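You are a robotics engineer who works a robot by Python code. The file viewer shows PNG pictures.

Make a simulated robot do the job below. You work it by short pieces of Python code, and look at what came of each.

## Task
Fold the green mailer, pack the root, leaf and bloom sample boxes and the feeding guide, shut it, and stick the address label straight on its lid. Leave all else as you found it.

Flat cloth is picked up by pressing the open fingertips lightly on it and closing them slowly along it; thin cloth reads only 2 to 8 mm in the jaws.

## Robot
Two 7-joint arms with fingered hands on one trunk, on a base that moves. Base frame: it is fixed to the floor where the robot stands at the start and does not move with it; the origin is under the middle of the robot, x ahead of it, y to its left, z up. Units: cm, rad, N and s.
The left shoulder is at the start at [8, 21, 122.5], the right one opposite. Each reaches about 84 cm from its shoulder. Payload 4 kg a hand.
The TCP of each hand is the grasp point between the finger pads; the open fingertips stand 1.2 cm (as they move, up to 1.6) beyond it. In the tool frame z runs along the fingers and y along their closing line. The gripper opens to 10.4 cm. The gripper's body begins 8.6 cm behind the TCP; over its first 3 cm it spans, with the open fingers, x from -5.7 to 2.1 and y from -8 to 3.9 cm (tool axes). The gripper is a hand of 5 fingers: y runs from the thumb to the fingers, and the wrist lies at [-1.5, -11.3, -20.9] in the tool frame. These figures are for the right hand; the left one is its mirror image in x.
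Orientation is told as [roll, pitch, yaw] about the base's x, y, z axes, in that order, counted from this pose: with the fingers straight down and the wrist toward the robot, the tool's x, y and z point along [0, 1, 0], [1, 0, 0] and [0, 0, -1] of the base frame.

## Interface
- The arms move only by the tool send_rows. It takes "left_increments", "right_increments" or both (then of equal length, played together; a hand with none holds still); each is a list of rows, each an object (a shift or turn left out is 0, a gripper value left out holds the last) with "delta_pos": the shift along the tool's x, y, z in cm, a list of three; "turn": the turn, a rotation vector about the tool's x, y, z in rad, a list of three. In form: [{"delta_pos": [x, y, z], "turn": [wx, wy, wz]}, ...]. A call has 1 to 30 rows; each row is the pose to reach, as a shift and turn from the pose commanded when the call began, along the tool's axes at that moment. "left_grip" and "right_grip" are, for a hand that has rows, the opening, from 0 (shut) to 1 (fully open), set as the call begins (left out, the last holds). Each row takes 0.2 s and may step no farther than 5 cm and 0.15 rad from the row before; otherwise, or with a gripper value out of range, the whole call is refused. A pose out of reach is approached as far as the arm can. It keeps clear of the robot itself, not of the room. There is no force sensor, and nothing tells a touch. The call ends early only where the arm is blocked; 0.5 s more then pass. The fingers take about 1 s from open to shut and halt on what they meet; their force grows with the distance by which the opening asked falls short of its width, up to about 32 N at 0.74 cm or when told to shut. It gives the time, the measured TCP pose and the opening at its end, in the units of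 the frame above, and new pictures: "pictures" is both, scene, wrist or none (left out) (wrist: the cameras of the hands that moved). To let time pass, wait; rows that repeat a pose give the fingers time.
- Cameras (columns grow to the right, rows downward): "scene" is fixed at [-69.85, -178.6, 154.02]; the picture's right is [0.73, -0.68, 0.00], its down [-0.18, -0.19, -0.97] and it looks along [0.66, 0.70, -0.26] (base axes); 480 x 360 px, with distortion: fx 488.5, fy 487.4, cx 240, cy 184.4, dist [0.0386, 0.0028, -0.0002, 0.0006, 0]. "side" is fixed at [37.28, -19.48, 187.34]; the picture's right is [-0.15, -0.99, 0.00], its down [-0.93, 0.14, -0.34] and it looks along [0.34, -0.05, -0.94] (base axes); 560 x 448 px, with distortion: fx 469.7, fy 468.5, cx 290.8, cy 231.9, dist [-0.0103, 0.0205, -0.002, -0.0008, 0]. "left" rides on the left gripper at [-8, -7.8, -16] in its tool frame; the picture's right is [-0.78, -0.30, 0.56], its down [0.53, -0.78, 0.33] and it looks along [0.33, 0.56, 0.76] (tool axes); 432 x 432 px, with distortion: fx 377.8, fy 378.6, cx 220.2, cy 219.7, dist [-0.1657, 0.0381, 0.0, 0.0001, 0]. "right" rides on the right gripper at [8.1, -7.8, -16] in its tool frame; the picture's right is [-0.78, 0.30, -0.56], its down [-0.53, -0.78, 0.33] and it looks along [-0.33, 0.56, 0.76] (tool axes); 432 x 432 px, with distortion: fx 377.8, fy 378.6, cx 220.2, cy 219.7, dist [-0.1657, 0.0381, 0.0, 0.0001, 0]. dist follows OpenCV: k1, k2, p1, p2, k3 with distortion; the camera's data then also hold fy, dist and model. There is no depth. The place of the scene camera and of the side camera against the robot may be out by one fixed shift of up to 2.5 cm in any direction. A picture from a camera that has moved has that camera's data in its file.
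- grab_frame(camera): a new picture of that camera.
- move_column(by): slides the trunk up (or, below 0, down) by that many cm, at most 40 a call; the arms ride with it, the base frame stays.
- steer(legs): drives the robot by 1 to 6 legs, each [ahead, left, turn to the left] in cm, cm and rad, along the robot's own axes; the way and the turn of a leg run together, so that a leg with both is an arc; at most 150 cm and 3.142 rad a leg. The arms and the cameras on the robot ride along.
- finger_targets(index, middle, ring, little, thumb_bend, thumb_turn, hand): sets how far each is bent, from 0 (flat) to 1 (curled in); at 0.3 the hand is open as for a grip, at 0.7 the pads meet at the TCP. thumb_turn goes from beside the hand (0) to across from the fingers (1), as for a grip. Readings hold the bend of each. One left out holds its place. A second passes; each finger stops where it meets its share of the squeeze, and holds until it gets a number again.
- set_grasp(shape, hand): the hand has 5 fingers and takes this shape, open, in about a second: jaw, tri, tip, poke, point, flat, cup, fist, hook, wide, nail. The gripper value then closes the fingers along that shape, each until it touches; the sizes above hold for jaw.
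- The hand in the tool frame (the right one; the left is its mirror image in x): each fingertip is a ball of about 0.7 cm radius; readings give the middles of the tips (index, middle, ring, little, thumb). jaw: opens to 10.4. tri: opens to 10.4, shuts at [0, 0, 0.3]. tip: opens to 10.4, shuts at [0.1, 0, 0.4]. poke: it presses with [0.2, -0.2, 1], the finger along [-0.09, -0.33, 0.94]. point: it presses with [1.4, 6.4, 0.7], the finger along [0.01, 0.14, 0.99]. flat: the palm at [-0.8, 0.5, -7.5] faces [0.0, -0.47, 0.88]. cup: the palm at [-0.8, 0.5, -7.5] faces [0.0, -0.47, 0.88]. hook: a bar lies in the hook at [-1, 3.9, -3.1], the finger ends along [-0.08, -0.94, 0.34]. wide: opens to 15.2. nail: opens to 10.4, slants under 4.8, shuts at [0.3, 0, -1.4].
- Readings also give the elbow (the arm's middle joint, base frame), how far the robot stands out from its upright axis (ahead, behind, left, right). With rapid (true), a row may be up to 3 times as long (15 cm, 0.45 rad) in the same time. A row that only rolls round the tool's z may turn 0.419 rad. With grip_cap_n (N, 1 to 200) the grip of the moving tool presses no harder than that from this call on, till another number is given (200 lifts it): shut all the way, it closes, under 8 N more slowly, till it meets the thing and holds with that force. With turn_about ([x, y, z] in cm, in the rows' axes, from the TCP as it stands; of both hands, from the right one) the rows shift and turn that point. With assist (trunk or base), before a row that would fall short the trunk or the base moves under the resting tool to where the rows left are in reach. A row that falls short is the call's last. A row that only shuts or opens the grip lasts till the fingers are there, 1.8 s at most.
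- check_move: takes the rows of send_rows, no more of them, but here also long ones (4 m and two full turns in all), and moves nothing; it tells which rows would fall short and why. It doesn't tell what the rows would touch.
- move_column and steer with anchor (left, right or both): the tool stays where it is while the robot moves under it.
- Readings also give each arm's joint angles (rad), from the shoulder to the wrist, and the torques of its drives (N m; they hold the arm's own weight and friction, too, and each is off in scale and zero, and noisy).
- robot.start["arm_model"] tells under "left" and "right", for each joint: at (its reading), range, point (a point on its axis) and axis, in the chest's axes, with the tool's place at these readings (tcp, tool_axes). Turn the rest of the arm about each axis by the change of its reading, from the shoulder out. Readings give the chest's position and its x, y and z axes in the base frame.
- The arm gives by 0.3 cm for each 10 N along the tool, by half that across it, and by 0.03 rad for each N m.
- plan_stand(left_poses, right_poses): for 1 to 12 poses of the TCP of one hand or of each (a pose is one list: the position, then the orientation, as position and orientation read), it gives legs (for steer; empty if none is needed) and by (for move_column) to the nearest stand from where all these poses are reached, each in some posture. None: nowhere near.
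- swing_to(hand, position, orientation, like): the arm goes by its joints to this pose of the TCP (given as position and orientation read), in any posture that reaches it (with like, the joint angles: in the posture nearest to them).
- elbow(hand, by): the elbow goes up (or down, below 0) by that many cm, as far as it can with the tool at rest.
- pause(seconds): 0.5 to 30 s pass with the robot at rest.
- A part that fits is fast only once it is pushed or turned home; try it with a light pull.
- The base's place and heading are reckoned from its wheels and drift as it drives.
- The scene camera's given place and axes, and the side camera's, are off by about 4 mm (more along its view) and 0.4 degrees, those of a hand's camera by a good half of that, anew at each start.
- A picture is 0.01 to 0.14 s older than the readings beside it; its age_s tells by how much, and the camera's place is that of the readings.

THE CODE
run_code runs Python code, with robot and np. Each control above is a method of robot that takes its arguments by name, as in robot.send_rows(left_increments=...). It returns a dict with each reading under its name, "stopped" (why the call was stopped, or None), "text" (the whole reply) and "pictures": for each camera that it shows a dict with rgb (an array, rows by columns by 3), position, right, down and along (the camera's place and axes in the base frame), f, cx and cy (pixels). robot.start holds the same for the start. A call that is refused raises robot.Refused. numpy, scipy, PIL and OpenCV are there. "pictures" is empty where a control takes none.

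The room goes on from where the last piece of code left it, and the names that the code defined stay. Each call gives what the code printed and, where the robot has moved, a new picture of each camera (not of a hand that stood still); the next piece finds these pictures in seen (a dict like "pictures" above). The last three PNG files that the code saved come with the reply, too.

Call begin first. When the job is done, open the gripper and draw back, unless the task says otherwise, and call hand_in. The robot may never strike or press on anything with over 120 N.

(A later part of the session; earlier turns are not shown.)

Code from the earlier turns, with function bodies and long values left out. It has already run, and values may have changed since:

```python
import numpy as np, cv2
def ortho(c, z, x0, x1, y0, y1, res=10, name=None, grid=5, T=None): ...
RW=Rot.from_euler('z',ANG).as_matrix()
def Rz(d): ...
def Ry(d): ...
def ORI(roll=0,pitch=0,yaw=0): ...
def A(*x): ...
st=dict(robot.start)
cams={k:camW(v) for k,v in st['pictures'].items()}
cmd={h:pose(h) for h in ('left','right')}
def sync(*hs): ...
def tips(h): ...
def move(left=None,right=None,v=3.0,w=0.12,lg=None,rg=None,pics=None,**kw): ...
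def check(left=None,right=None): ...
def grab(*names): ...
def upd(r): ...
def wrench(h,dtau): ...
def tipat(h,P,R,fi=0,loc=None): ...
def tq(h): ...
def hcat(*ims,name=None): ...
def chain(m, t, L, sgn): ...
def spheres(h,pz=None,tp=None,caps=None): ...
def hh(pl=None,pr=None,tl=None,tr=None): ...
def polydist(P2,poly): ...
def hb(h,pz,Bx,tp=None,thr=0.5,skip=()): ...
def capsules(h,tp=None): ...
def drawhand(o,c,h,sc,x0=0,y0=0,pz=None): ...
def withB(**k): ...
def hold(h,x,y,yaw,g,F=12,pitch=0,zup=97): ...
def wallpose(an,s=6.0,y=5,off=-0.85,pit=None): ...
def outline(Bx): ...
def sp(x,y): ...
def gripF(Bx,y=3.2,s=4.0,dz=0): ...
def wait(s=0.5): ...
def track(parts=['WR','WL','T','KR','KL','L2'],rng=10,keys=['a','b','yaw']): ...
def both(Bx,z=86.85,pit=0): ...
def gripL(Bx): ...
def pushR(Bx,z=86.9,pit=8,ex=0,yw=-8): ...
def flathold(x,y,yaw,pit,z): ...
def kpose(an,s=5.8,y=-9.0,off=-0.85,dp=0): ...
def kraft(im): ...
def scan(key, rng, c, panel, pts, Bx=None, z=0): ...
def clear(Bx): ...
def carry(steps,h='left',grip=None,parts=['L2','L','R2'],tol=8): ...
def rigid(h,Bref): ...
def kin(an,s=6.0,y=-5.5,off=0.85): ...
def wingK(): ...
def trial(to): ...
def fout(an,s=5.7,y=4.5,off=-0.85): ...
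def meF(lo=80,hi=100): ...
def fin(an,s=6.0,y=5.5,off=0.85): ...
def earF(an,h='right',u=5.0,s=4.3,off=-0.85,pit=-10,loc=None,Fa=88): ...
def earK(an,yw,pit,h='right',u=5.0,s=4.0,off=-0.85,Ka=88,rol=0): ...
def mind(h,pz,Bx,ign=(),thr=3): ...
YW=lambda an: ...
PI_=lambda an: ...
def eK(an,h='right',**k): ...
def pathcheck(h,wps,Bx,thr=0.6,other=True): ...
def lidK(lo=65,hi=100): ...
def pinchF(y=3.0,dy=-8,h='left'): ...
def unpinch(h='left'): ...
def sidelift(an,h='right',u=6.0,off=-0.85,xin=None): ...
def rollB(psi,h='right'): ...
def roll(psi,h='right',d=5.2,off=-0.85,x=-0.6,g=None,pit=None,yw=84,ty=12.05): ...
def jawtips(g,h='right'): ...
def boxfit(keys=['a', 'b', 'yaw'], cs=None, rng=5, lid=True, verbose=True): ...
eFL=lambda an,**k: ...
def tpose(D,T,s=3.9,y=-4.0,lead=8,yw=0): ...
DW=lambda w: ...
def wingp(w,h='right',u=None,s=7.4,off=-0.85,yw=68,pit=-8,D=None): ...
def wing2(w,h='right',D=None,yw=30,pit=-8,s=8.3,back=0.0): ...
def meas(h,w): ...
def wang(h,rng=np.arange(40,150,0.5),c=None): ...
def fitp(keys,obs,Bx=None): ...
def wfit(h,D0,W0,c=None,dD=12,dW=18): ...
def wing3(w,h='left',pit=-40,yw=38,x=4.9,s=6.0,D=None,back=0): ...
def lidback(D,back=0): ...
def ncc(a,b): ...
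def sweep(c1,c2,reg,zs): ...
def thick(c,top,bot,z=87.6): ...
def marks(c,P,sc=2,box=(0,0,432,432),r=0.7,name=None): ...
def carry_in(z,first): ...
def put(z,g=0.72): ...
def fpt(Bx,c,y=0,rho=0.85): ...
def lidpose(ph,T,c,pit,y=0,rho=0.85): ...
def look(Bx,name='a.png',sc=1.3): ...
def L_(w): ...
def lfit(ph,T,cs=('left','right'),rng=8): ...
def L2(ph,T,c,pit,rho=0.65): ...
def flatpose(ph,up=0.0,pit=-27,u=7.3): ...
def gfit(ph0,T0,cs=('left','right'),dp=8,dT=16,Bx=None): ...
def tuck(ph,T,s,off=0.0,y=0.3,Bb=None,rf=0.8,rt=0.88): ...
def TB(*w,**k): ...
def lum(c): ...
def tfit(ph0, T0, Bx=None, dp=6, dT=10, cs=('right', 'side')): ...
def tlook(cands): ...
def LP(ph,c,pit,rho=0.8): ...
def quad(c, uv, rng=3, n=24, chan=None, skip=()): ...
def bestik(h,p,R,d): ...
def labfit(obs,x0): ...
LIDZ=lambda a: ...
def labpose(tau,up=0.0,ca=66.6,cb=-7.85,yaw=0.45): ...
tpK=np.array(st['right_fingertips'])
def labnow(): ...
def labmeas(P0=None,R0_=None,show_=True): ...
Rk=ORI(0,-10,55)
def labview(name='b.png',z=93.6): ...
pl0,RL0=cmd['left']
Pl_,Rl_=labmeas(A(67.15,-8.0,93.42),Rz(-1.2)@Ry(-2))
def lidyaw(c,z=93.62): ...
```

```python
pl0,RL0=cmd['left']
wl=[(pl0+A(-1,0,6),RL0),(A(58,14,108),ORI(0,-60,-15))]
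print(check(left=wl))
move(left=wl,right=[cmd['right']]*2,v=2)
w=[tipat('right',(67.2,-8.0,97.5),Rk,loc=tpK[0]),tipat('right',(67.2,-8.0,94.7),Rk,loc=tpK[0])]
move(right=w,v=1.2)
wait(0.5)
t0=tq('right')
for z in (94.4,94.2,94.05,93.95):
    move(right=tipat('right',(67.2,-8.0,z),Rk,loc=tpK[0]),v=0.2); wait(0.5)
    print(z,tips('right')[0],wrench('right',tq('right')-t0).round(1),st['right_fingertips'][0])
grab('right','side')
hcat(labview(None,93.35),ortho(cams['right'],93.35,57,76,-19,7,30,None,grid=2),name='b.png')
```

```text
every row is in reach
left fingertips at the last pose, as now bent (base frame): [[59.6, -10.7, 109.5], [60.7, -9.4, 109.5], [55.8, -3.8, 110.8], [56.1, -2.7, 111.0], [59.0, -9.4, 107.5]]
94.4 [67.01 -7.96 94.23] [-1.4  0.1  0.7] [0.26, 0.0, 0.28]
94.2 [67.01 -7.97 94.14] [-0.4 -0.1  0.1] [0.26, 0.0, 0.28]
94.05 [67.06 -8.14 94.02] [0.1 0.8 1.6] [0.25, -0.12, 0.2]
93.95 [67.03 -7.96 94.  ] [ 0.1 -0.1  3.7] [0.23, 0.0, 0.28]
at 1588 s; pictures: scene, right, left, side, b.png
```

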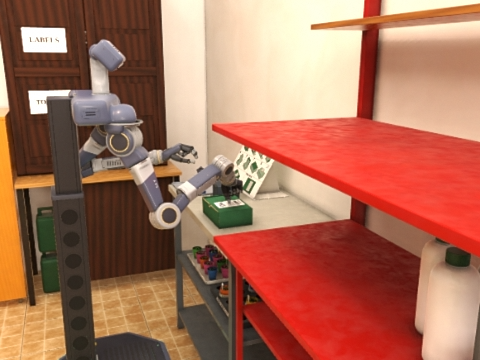

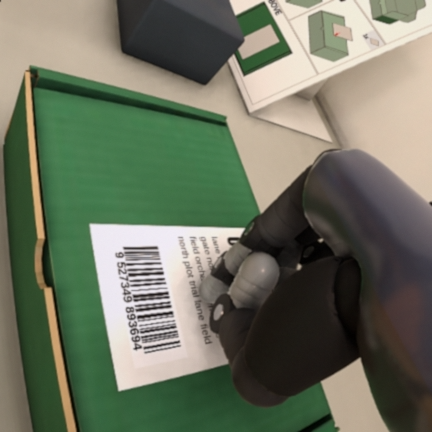

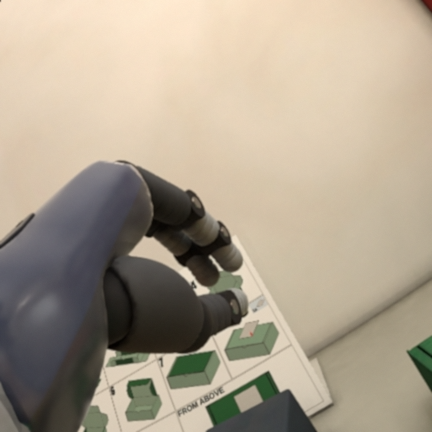

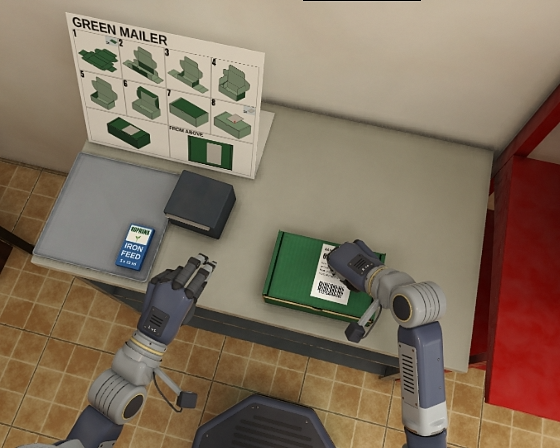

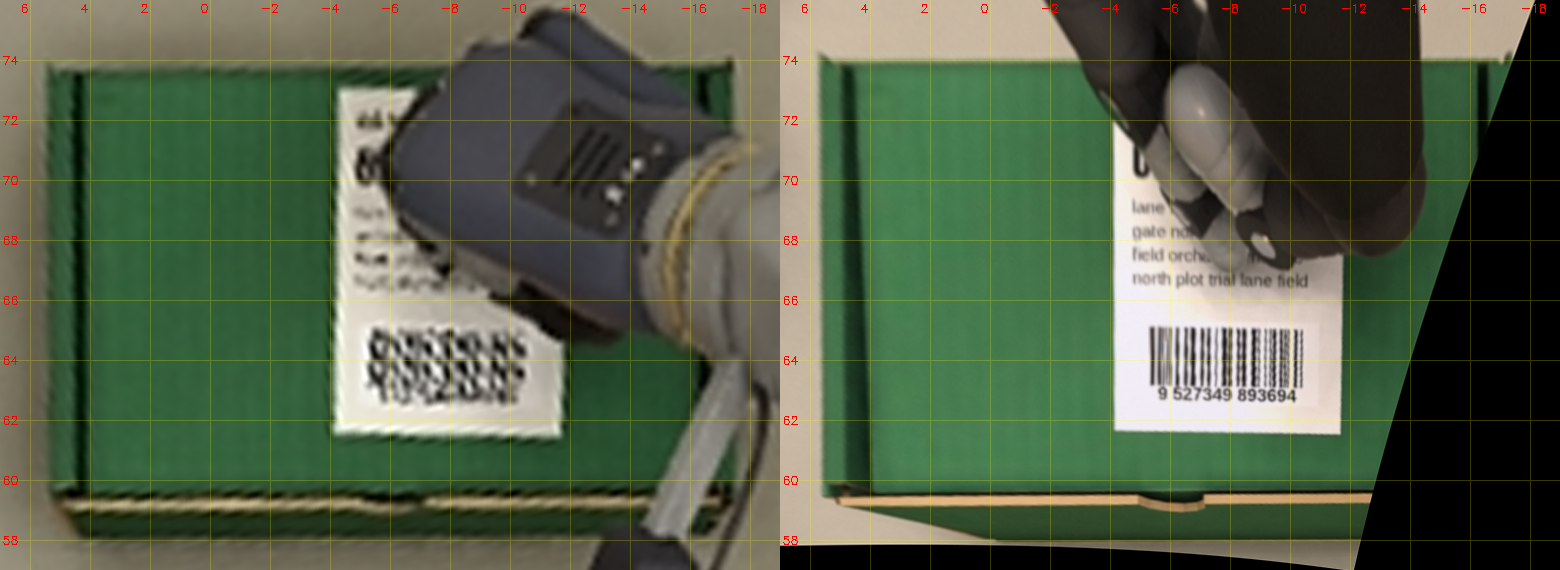

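```python
def labside():
    c=cams['side'];o=ortho(c,93.2,58,66,-14,-2,20,None,grid=0).astype(float).min(2)
    # near edge and left edge of the label, front wall top
    out=[]
    for b in (-5,-10.8):
        j=int((-2-b)*20);col=o[:,j-6:j+7].mean(1);d=-np.gradient(cv2.GaussianBlur(col[:,None],(0,0),2).ravel());i=74+d[74:116].argmax();w=np.clip(d[i-5:i+6],0,None);out.append(66-(w@np.arange(i-5,i+6))/w.sum()/20)
    row=o[50:80].mean(0);d=np.gradient(cv2.GaussianBlur(row[:,None],(0,0),2).ravel());i=15+d[15:60].argmax();w=np.clip(d[i-5:i+6],0,None);bl=-2-(w@np.arange(i-5,i+6))/w.sum()/20
    col=o[:,130:200].mean(1);i=124+col[124:145].argmax()
    return np.round([np.mean(out),bl,np.degrees((out[1]-out[0])/5.8),66-i/20],2)
print(labside())
i0=labview(None,93.35)
move(right=tipat('right',(66.55,-7.9,93.93),Rk,loc=tpK[0]),v=0.12); wait(0.5)
print(tips('right')[0],wrench('right',tq('right')-t0).round(1),st['right_fingertips'][0])
grab('right','side'); print(labside())
hcat(i0,labview(None,93.35),name='b.png')
```

```text
[61.55 -4.14 -1.09 59.3 ]
[66.46 -7.9  93.86] [2.  1.5 2.8] [0.23, -0.06, 0.29]
[61.55 -4.14 -1.1  59.3 ]
at 1590 s; pictures: scene, right, side, b.png
```

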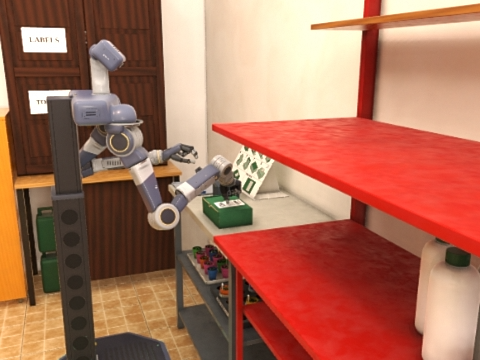

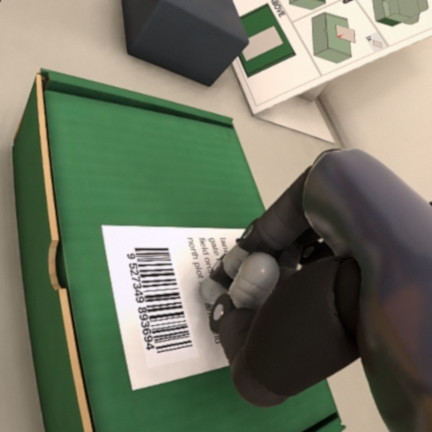

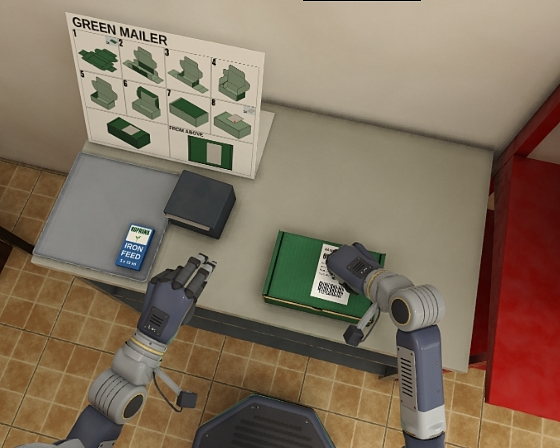

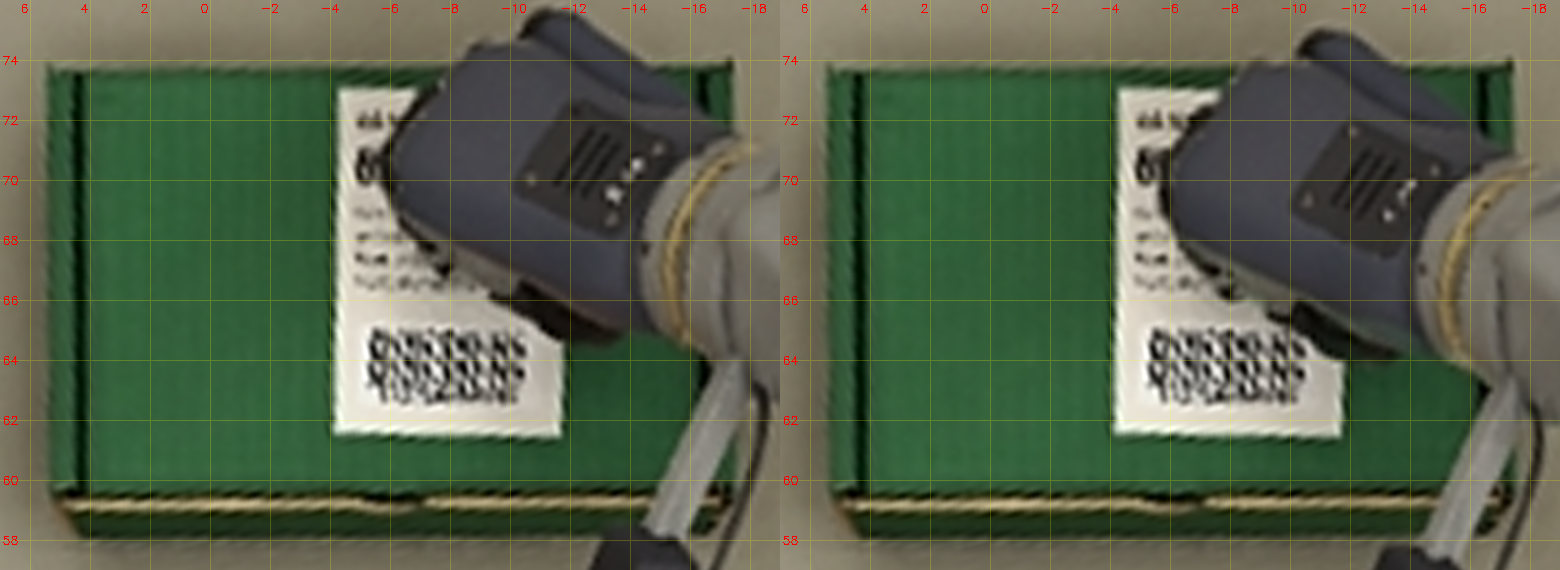

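```python
def labpt(x,y,h):
    p=Pl_+Rl_@A(x,y,0); return A(p[0]+0.1,p[1],p[2]+0.68+h)
def dab(x,y,depth=0.35):
    move(right=[tipat('right',labpt(x,y,1.0),Rk,loc=tpK[0]),tipat('right',labpt(x,y,0.4),Rk,loc=tpK[0])],v=1.0)
    t0=tq('right')
    move(right=tipat('right',labpt(x,y,-depth),Rk,loc=tpK[0]),v=0.2); wait(0.8)
    print((x,y),tips('right')[0],'over',round(tips('right')[0][2]-labpt(x,y,0)[2],2),wrench('right',tq('right')-t0).round(1))
    move(right=tipat('right',labpt(x,y,1.0),Rk,loc=tpK[0]),v=0.7)
move(right=tipat('right',(66.55,-7.9,95.0),Rk,loc=tpK[0]),v=0.6)
for x,y in [(0,0),(4.4,0),(-4.4,0)]: dab(x,y)
grab('right','side'); print(labside())
hcat(labview(None,93.35),ortho(cams['right'],93.35,57,76,-19,7,30,None,grid=2),name='b.png')
```

```text
(0, 0) [67.31 -8.02 93.8 ] over -0.18 [-0.7 -0.2  7.2]
(4.4, 0) [71.47 -8.25 93.96] over -0.19 [-0.6  0.4  5.5]
(-4.4, 0) [62.81 -7.83 93.76] over -0.04 [1.  2.1 7.9]
[61.73 -4.14  2.52 59.3 ]
at 1604 s; pictures: scene, right, side, b.png
```

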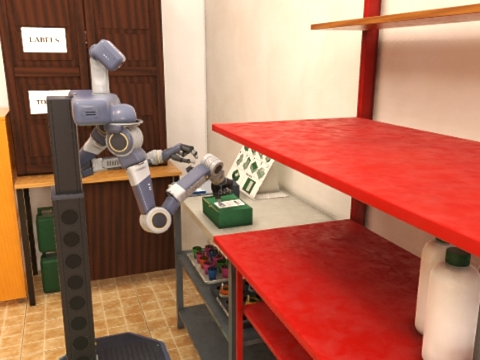

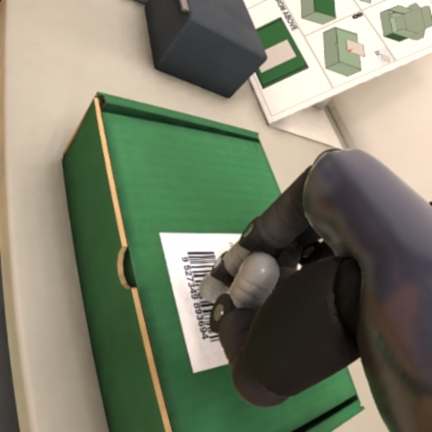

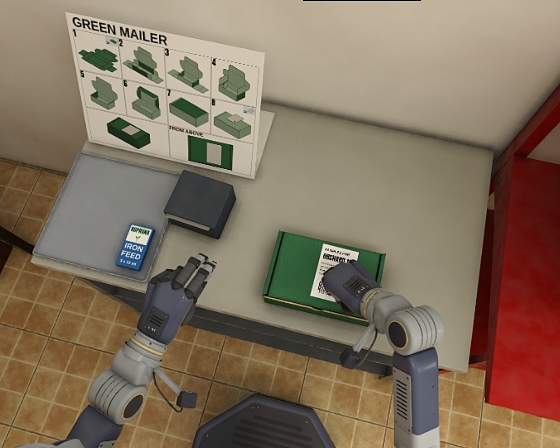

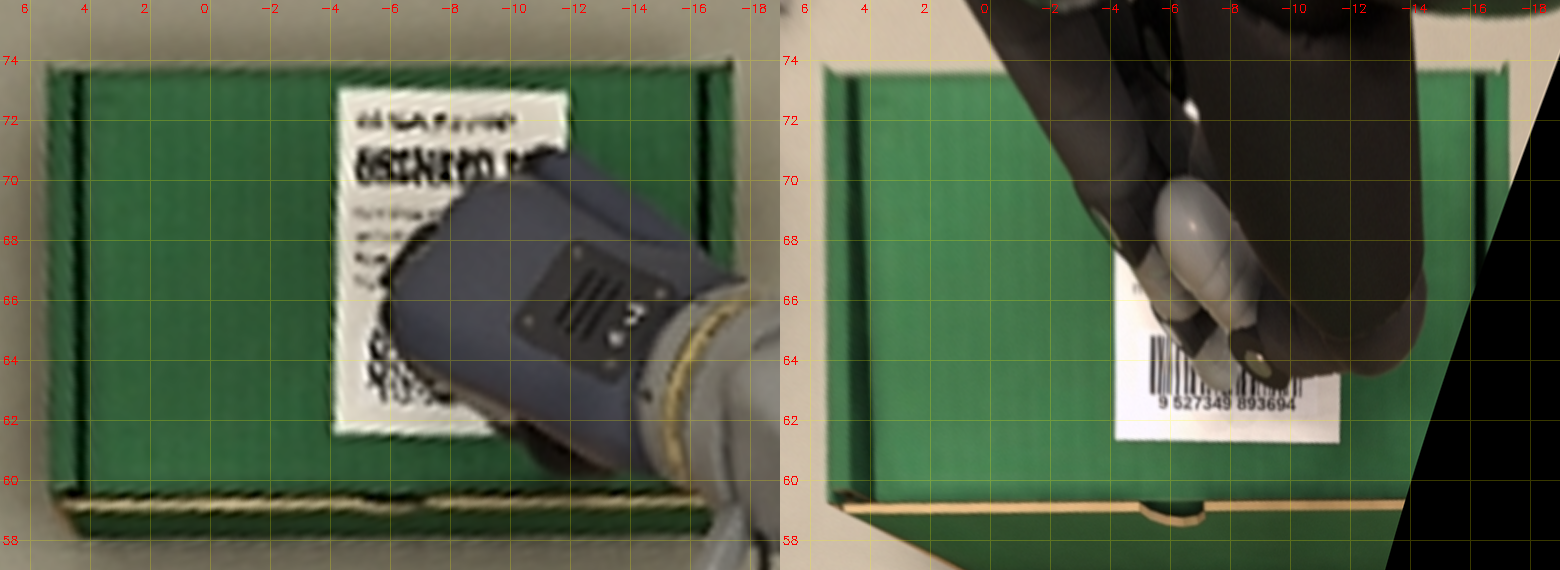

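```python
for x,y in [(-4.6,2.8),(-2.2,2.8),(0,2.8),(2.2,2.8),(4.6,2.8),(4.6,-2.8),(2.2,-2.8),(0,-2.8),(-2.2,-2.8),(-4.6,-2.8),(-2.2,0),(2.2,0)]: dab(x,y,0.48)
dab(0,0,0.65)
move(right=tipat('right',(68,-17,99.5),Rk,loc=tpK[0]),v=1.5); wait(0.5)
grab('right','side'); print(labside())
Pl2,Rl2=labmeas(Pl_,Rl_)
print(lidyaw(cams['side']),lidyaw(cams['right']))
hcat(labview(None,93.35),ortho(cams['right'],93.35,57,76,-19,7,30,None,grid=2),name='b.png')
```

```text
(-4.6, 2.8) [62.59 -5.26 93.67] over -0.12 [2.1 0.2 8.9]
(-2.2, 2.8) [64.87 -5.24 93.87] over -0.02 [1.4 1.1 7.8]
(0, 2.8) [67.29 -5.02 93.93] over -0.05 [0.1 0.7 8.4]
(2.2, 2.8) [69.43 -5.12 93.95] over -0.11 [-0.7  0.7  8.3]
(4.6, 2.8) [72.25 -5.11 94.03] over -0.13 [-1.9 -0.6  8.1]
(4.6, -2.8) [ 71.81 -10.79  94.16] over 0.01 [3.  2.1 9.6]
(2.2, -2.8) [ 69.32 -10.7   93.99] over -0.07 [-2.3  0.6  9.7]
(0, -2.8) [ 67.21 -10.66  93.86] over -0.1 [0.3 0.2 9.3]
(-2.2, -2.8) [ 65.03 -10.69  93.77] over -0.11 [ 2.2  0.8 10.5]
(-4.6, -2.8) [ 62.48 -10.85  93.62] over -0.16 [2.6 1.2 9.9]
(-2.2, 0) [65.1  -7.83 93.94] over 0.05 [0.6 0.1 8.8]
(2.2, 0) [69.5  -7.92 94.06] over 0.0 [0.9 1.4 9.3]
(0, 0) [67.49 -7.94 93.86] over -0.11 [ 1.   0.  11.4]
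[61.55 -4.14 -1.04 59.3 ]
label [67.17 -7.99 93.48 -0.12 -2.   -1.07] res [-0.  -0.1  0.1  0.1  0.2  0.  -0.3  0.2  0.2  0.2 -0.1  0.1 -0.5  0.1]
[[ 72.92  -4.25  93.67]
 [ 72.77 -11.93  93.69]
 [ 61.42 -11.72  93.29]
 [ 61.56  -4.04  93.28]]
(np.float64(0.40640190991780334), np.float64(73.67724912383596), np.int64(74)) (np.float64(0.37017026536213565), np.float64(73.54739186579535), np.int64(74))
at 1665 s; pictures: scene, right, side, a.png, b.png
```

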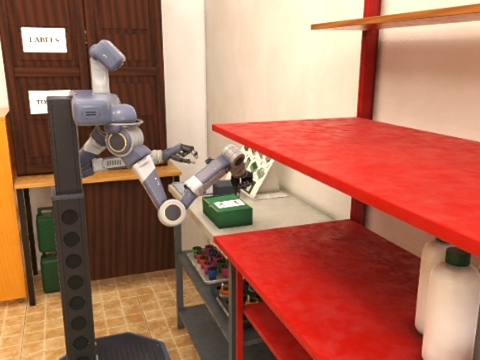

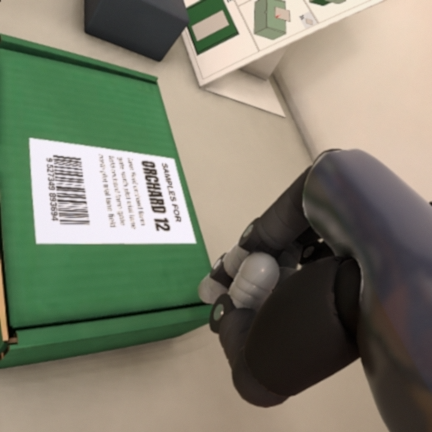

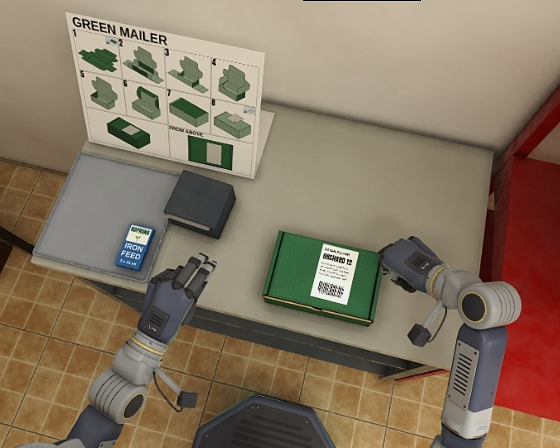

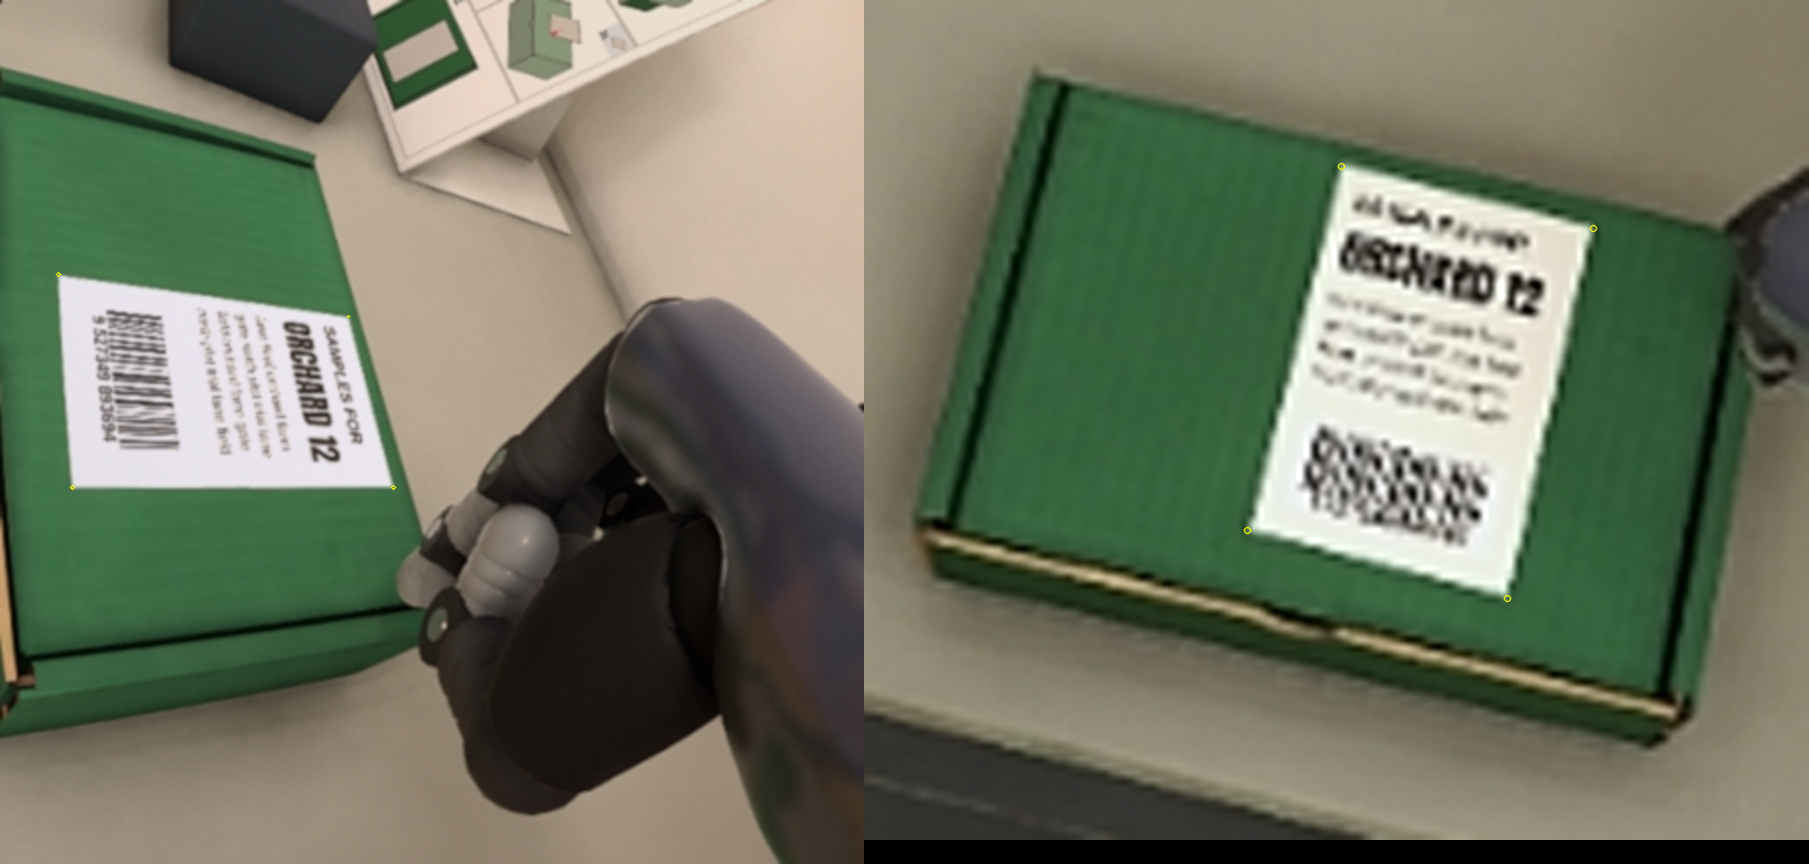

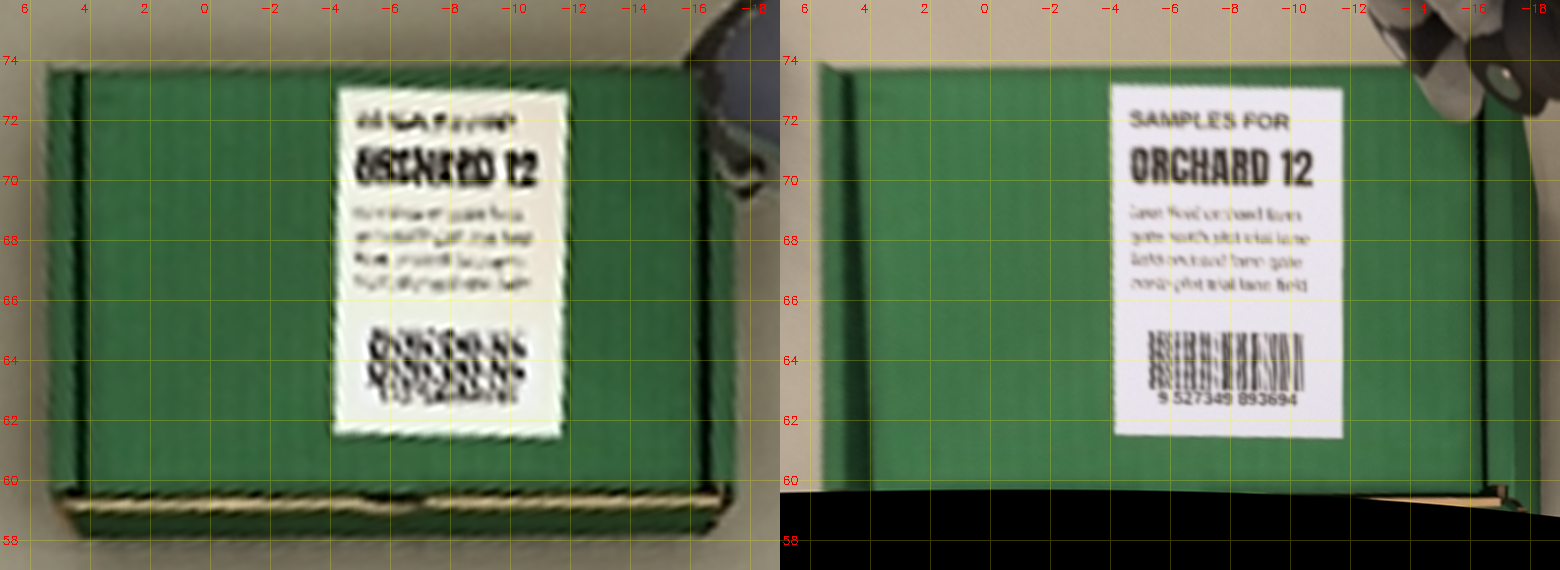

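```python
print('elbows',RW.T@np.array(st['right_elbow']),RW.T@np.array(st['left_elbow']))
wr=[(cmd['right'][0]+A(0,0,7),Rk),(A(56,-24,111),ORI(0,-50,20))]
wl=[cmd['left'],(A(55,20,111),ORI(0,-55,-15))]
print(check(left=wl,right=wr))
move(left=wl,right=wr,v=2,w=0.1)
for h in ('left','right'):
    r=upd(robot.set_grasp(shape='jaw',hand=h)); print(h,r['stopped'])
sync('left','right')
move(left=cmd['left'],right=cmd['right'],lg=1.0,rg=1.0,grip_cap_n=200)
wait(5)
print('elbows',RW.T@np.array(st['right_elbow']),RW.T@np.array(st['left_elbow']))
print(st['left_finger_gap'],st['right_finger_gap'],tips('left'),tips('right'))
grab('side','scene','left','right'); print(labside())
s0=robot.start['pictures']
hcat(cv2.resize(s0['side']['rgb'],None,fx=1.65,fy=1.65,interpolation=cv2.INTER_CUBIC),cv2.resize(cams['side']['rgb'],None,fx=1.65,fy=1.65,interpolation=cv2.INTER_CUBIC),name='a.png')
hcat(cv2.resize(s0['scene']['rgb'],None,fx=1.9,fy=1.9,interpolation=cv2.INTER_CUBIC),cv2.resize(cams['scene']['rgb'],None,fx=1.9,fy=1.9,interpolation=cv2.INTER_CUBIC),name='b.png')
```

```text
elbows [ 36.76 -33.99 100.84] [  6.69  29.71 103.02]
every row is in reach
left fingertips at the last pose, as now bent (base frame): [[59.3, -4.1, 112.4], [60.3, -2.8, 112.4], [55.6, 2.7, 114.3], [55.9, 3.8, 114.5], [58.5, -2.7, 110.5]]
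right fingertips at the last pose, as now bent (base frame): [[42.8, -43.5, 110.7], [38.7, -44.4, 113.6], [37.8, -45.9, 113.8], [37.2, -47.2, 114.1], [39.3, -42.9, 113.3]]
left None
right None
elbows [ 18.94 -16.23  96.58] [  4.03  36.72 111.7 ]
9.81 10.39 [[ 58.28  18.52 115.59]
 [ 58.87  20.2  115.49]
 [ 58.99  21.9  115.76]
 [ 57.76  23.71 116.64]
 [ 51.66  20.93 105.97]] [[ 59.62 -21.89 115.25]
 [ 60.29 -23.48 115.24]
 [ 60.55 -25.12 115.44]
 [ 59.49 -27.06 116.23]
 [ 52.55 -25.1  106.26]]
[61.55 -4.14 -1.05 59.3 ]
at 1681 s; pictures: scene, right, left, side, a.png, b.png
```

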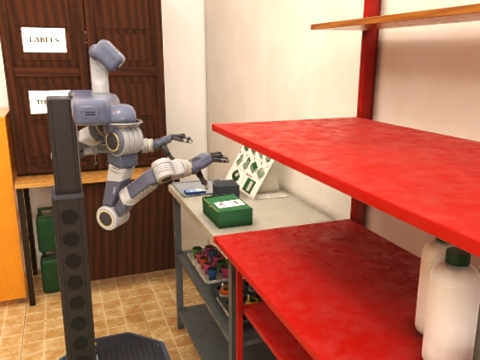

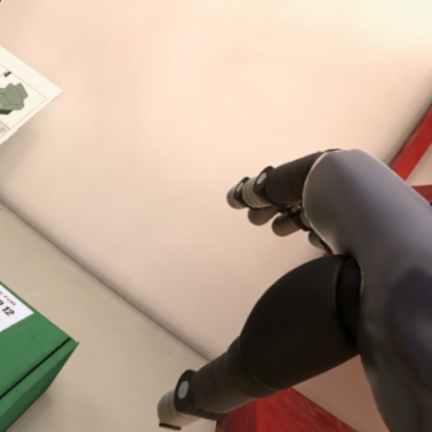

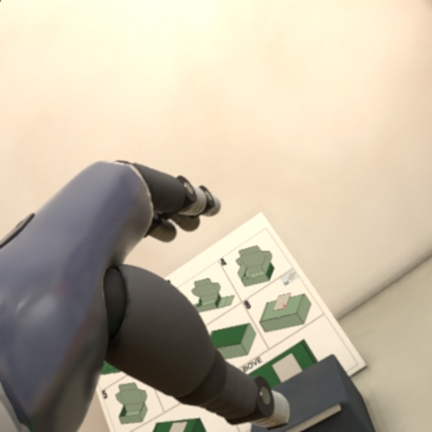

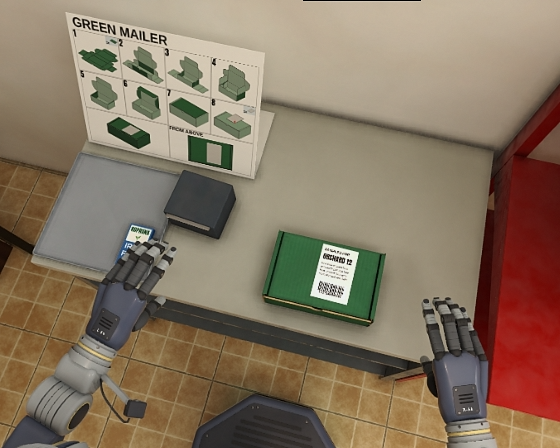

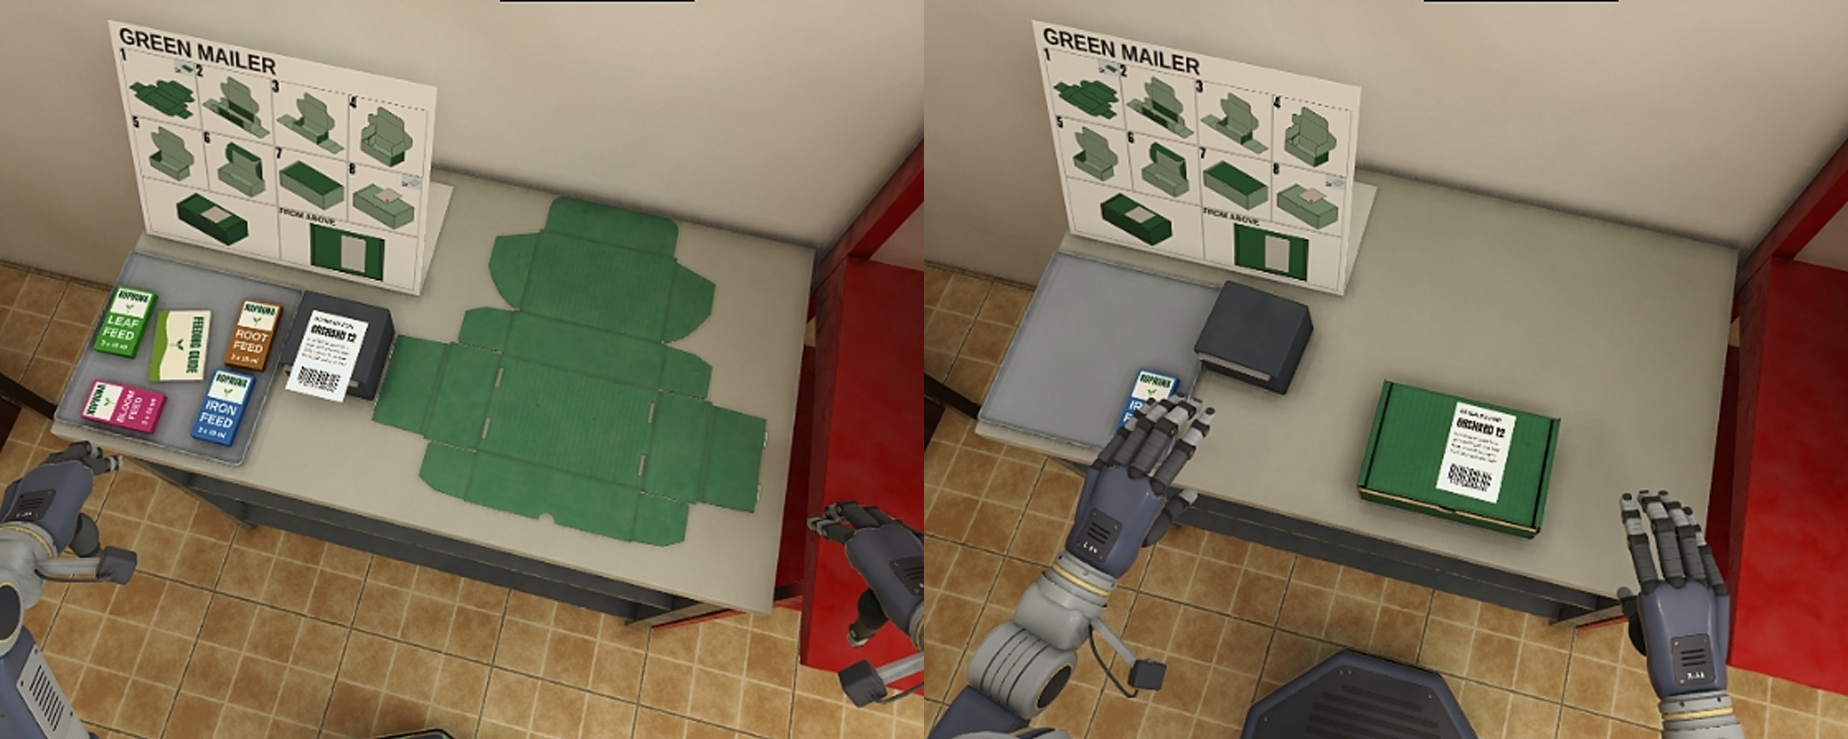

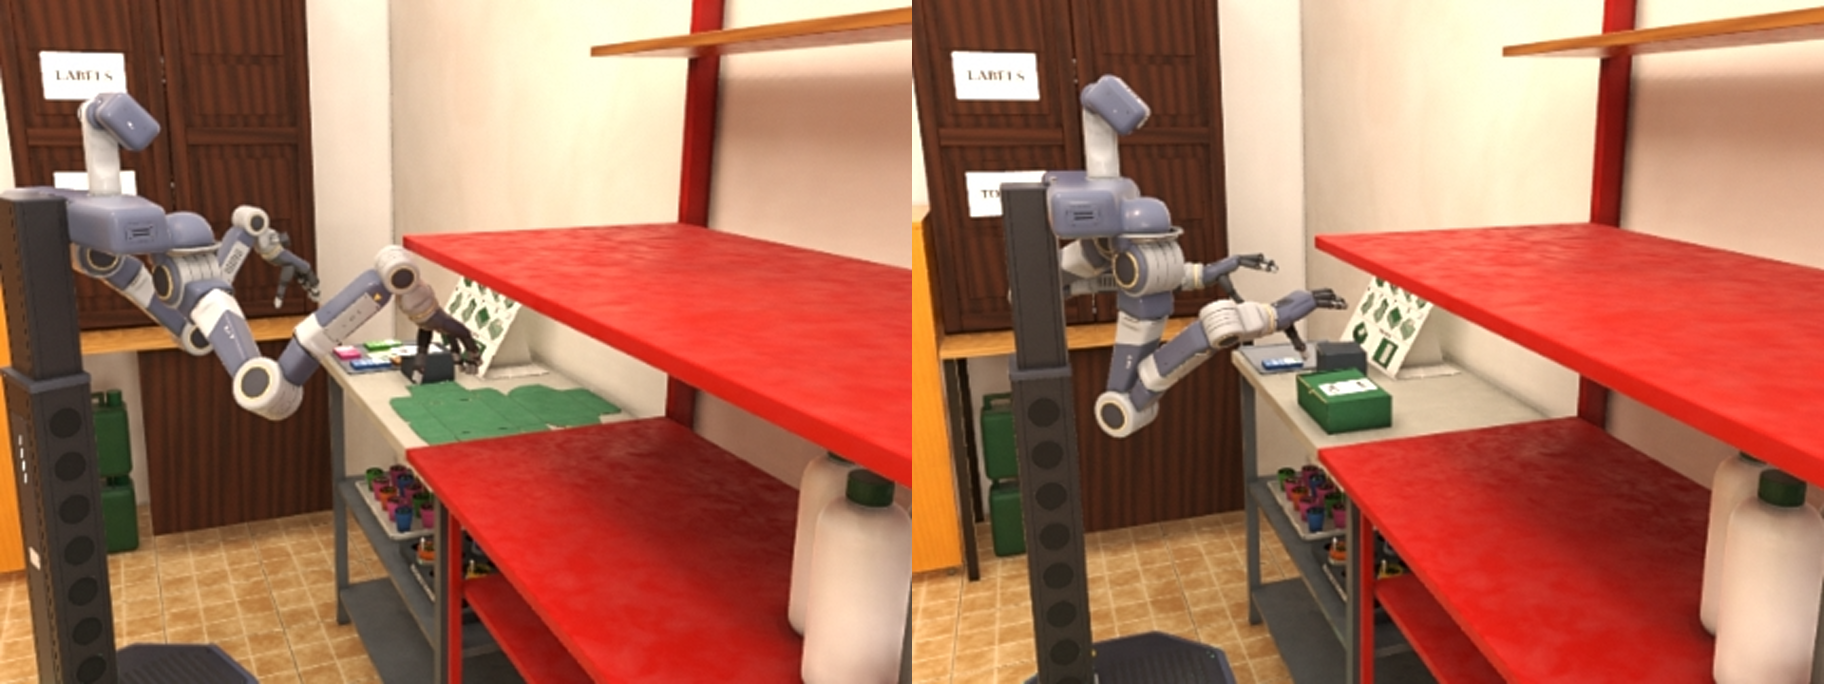

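Request:
hand_in()

```text
Handed in.
```

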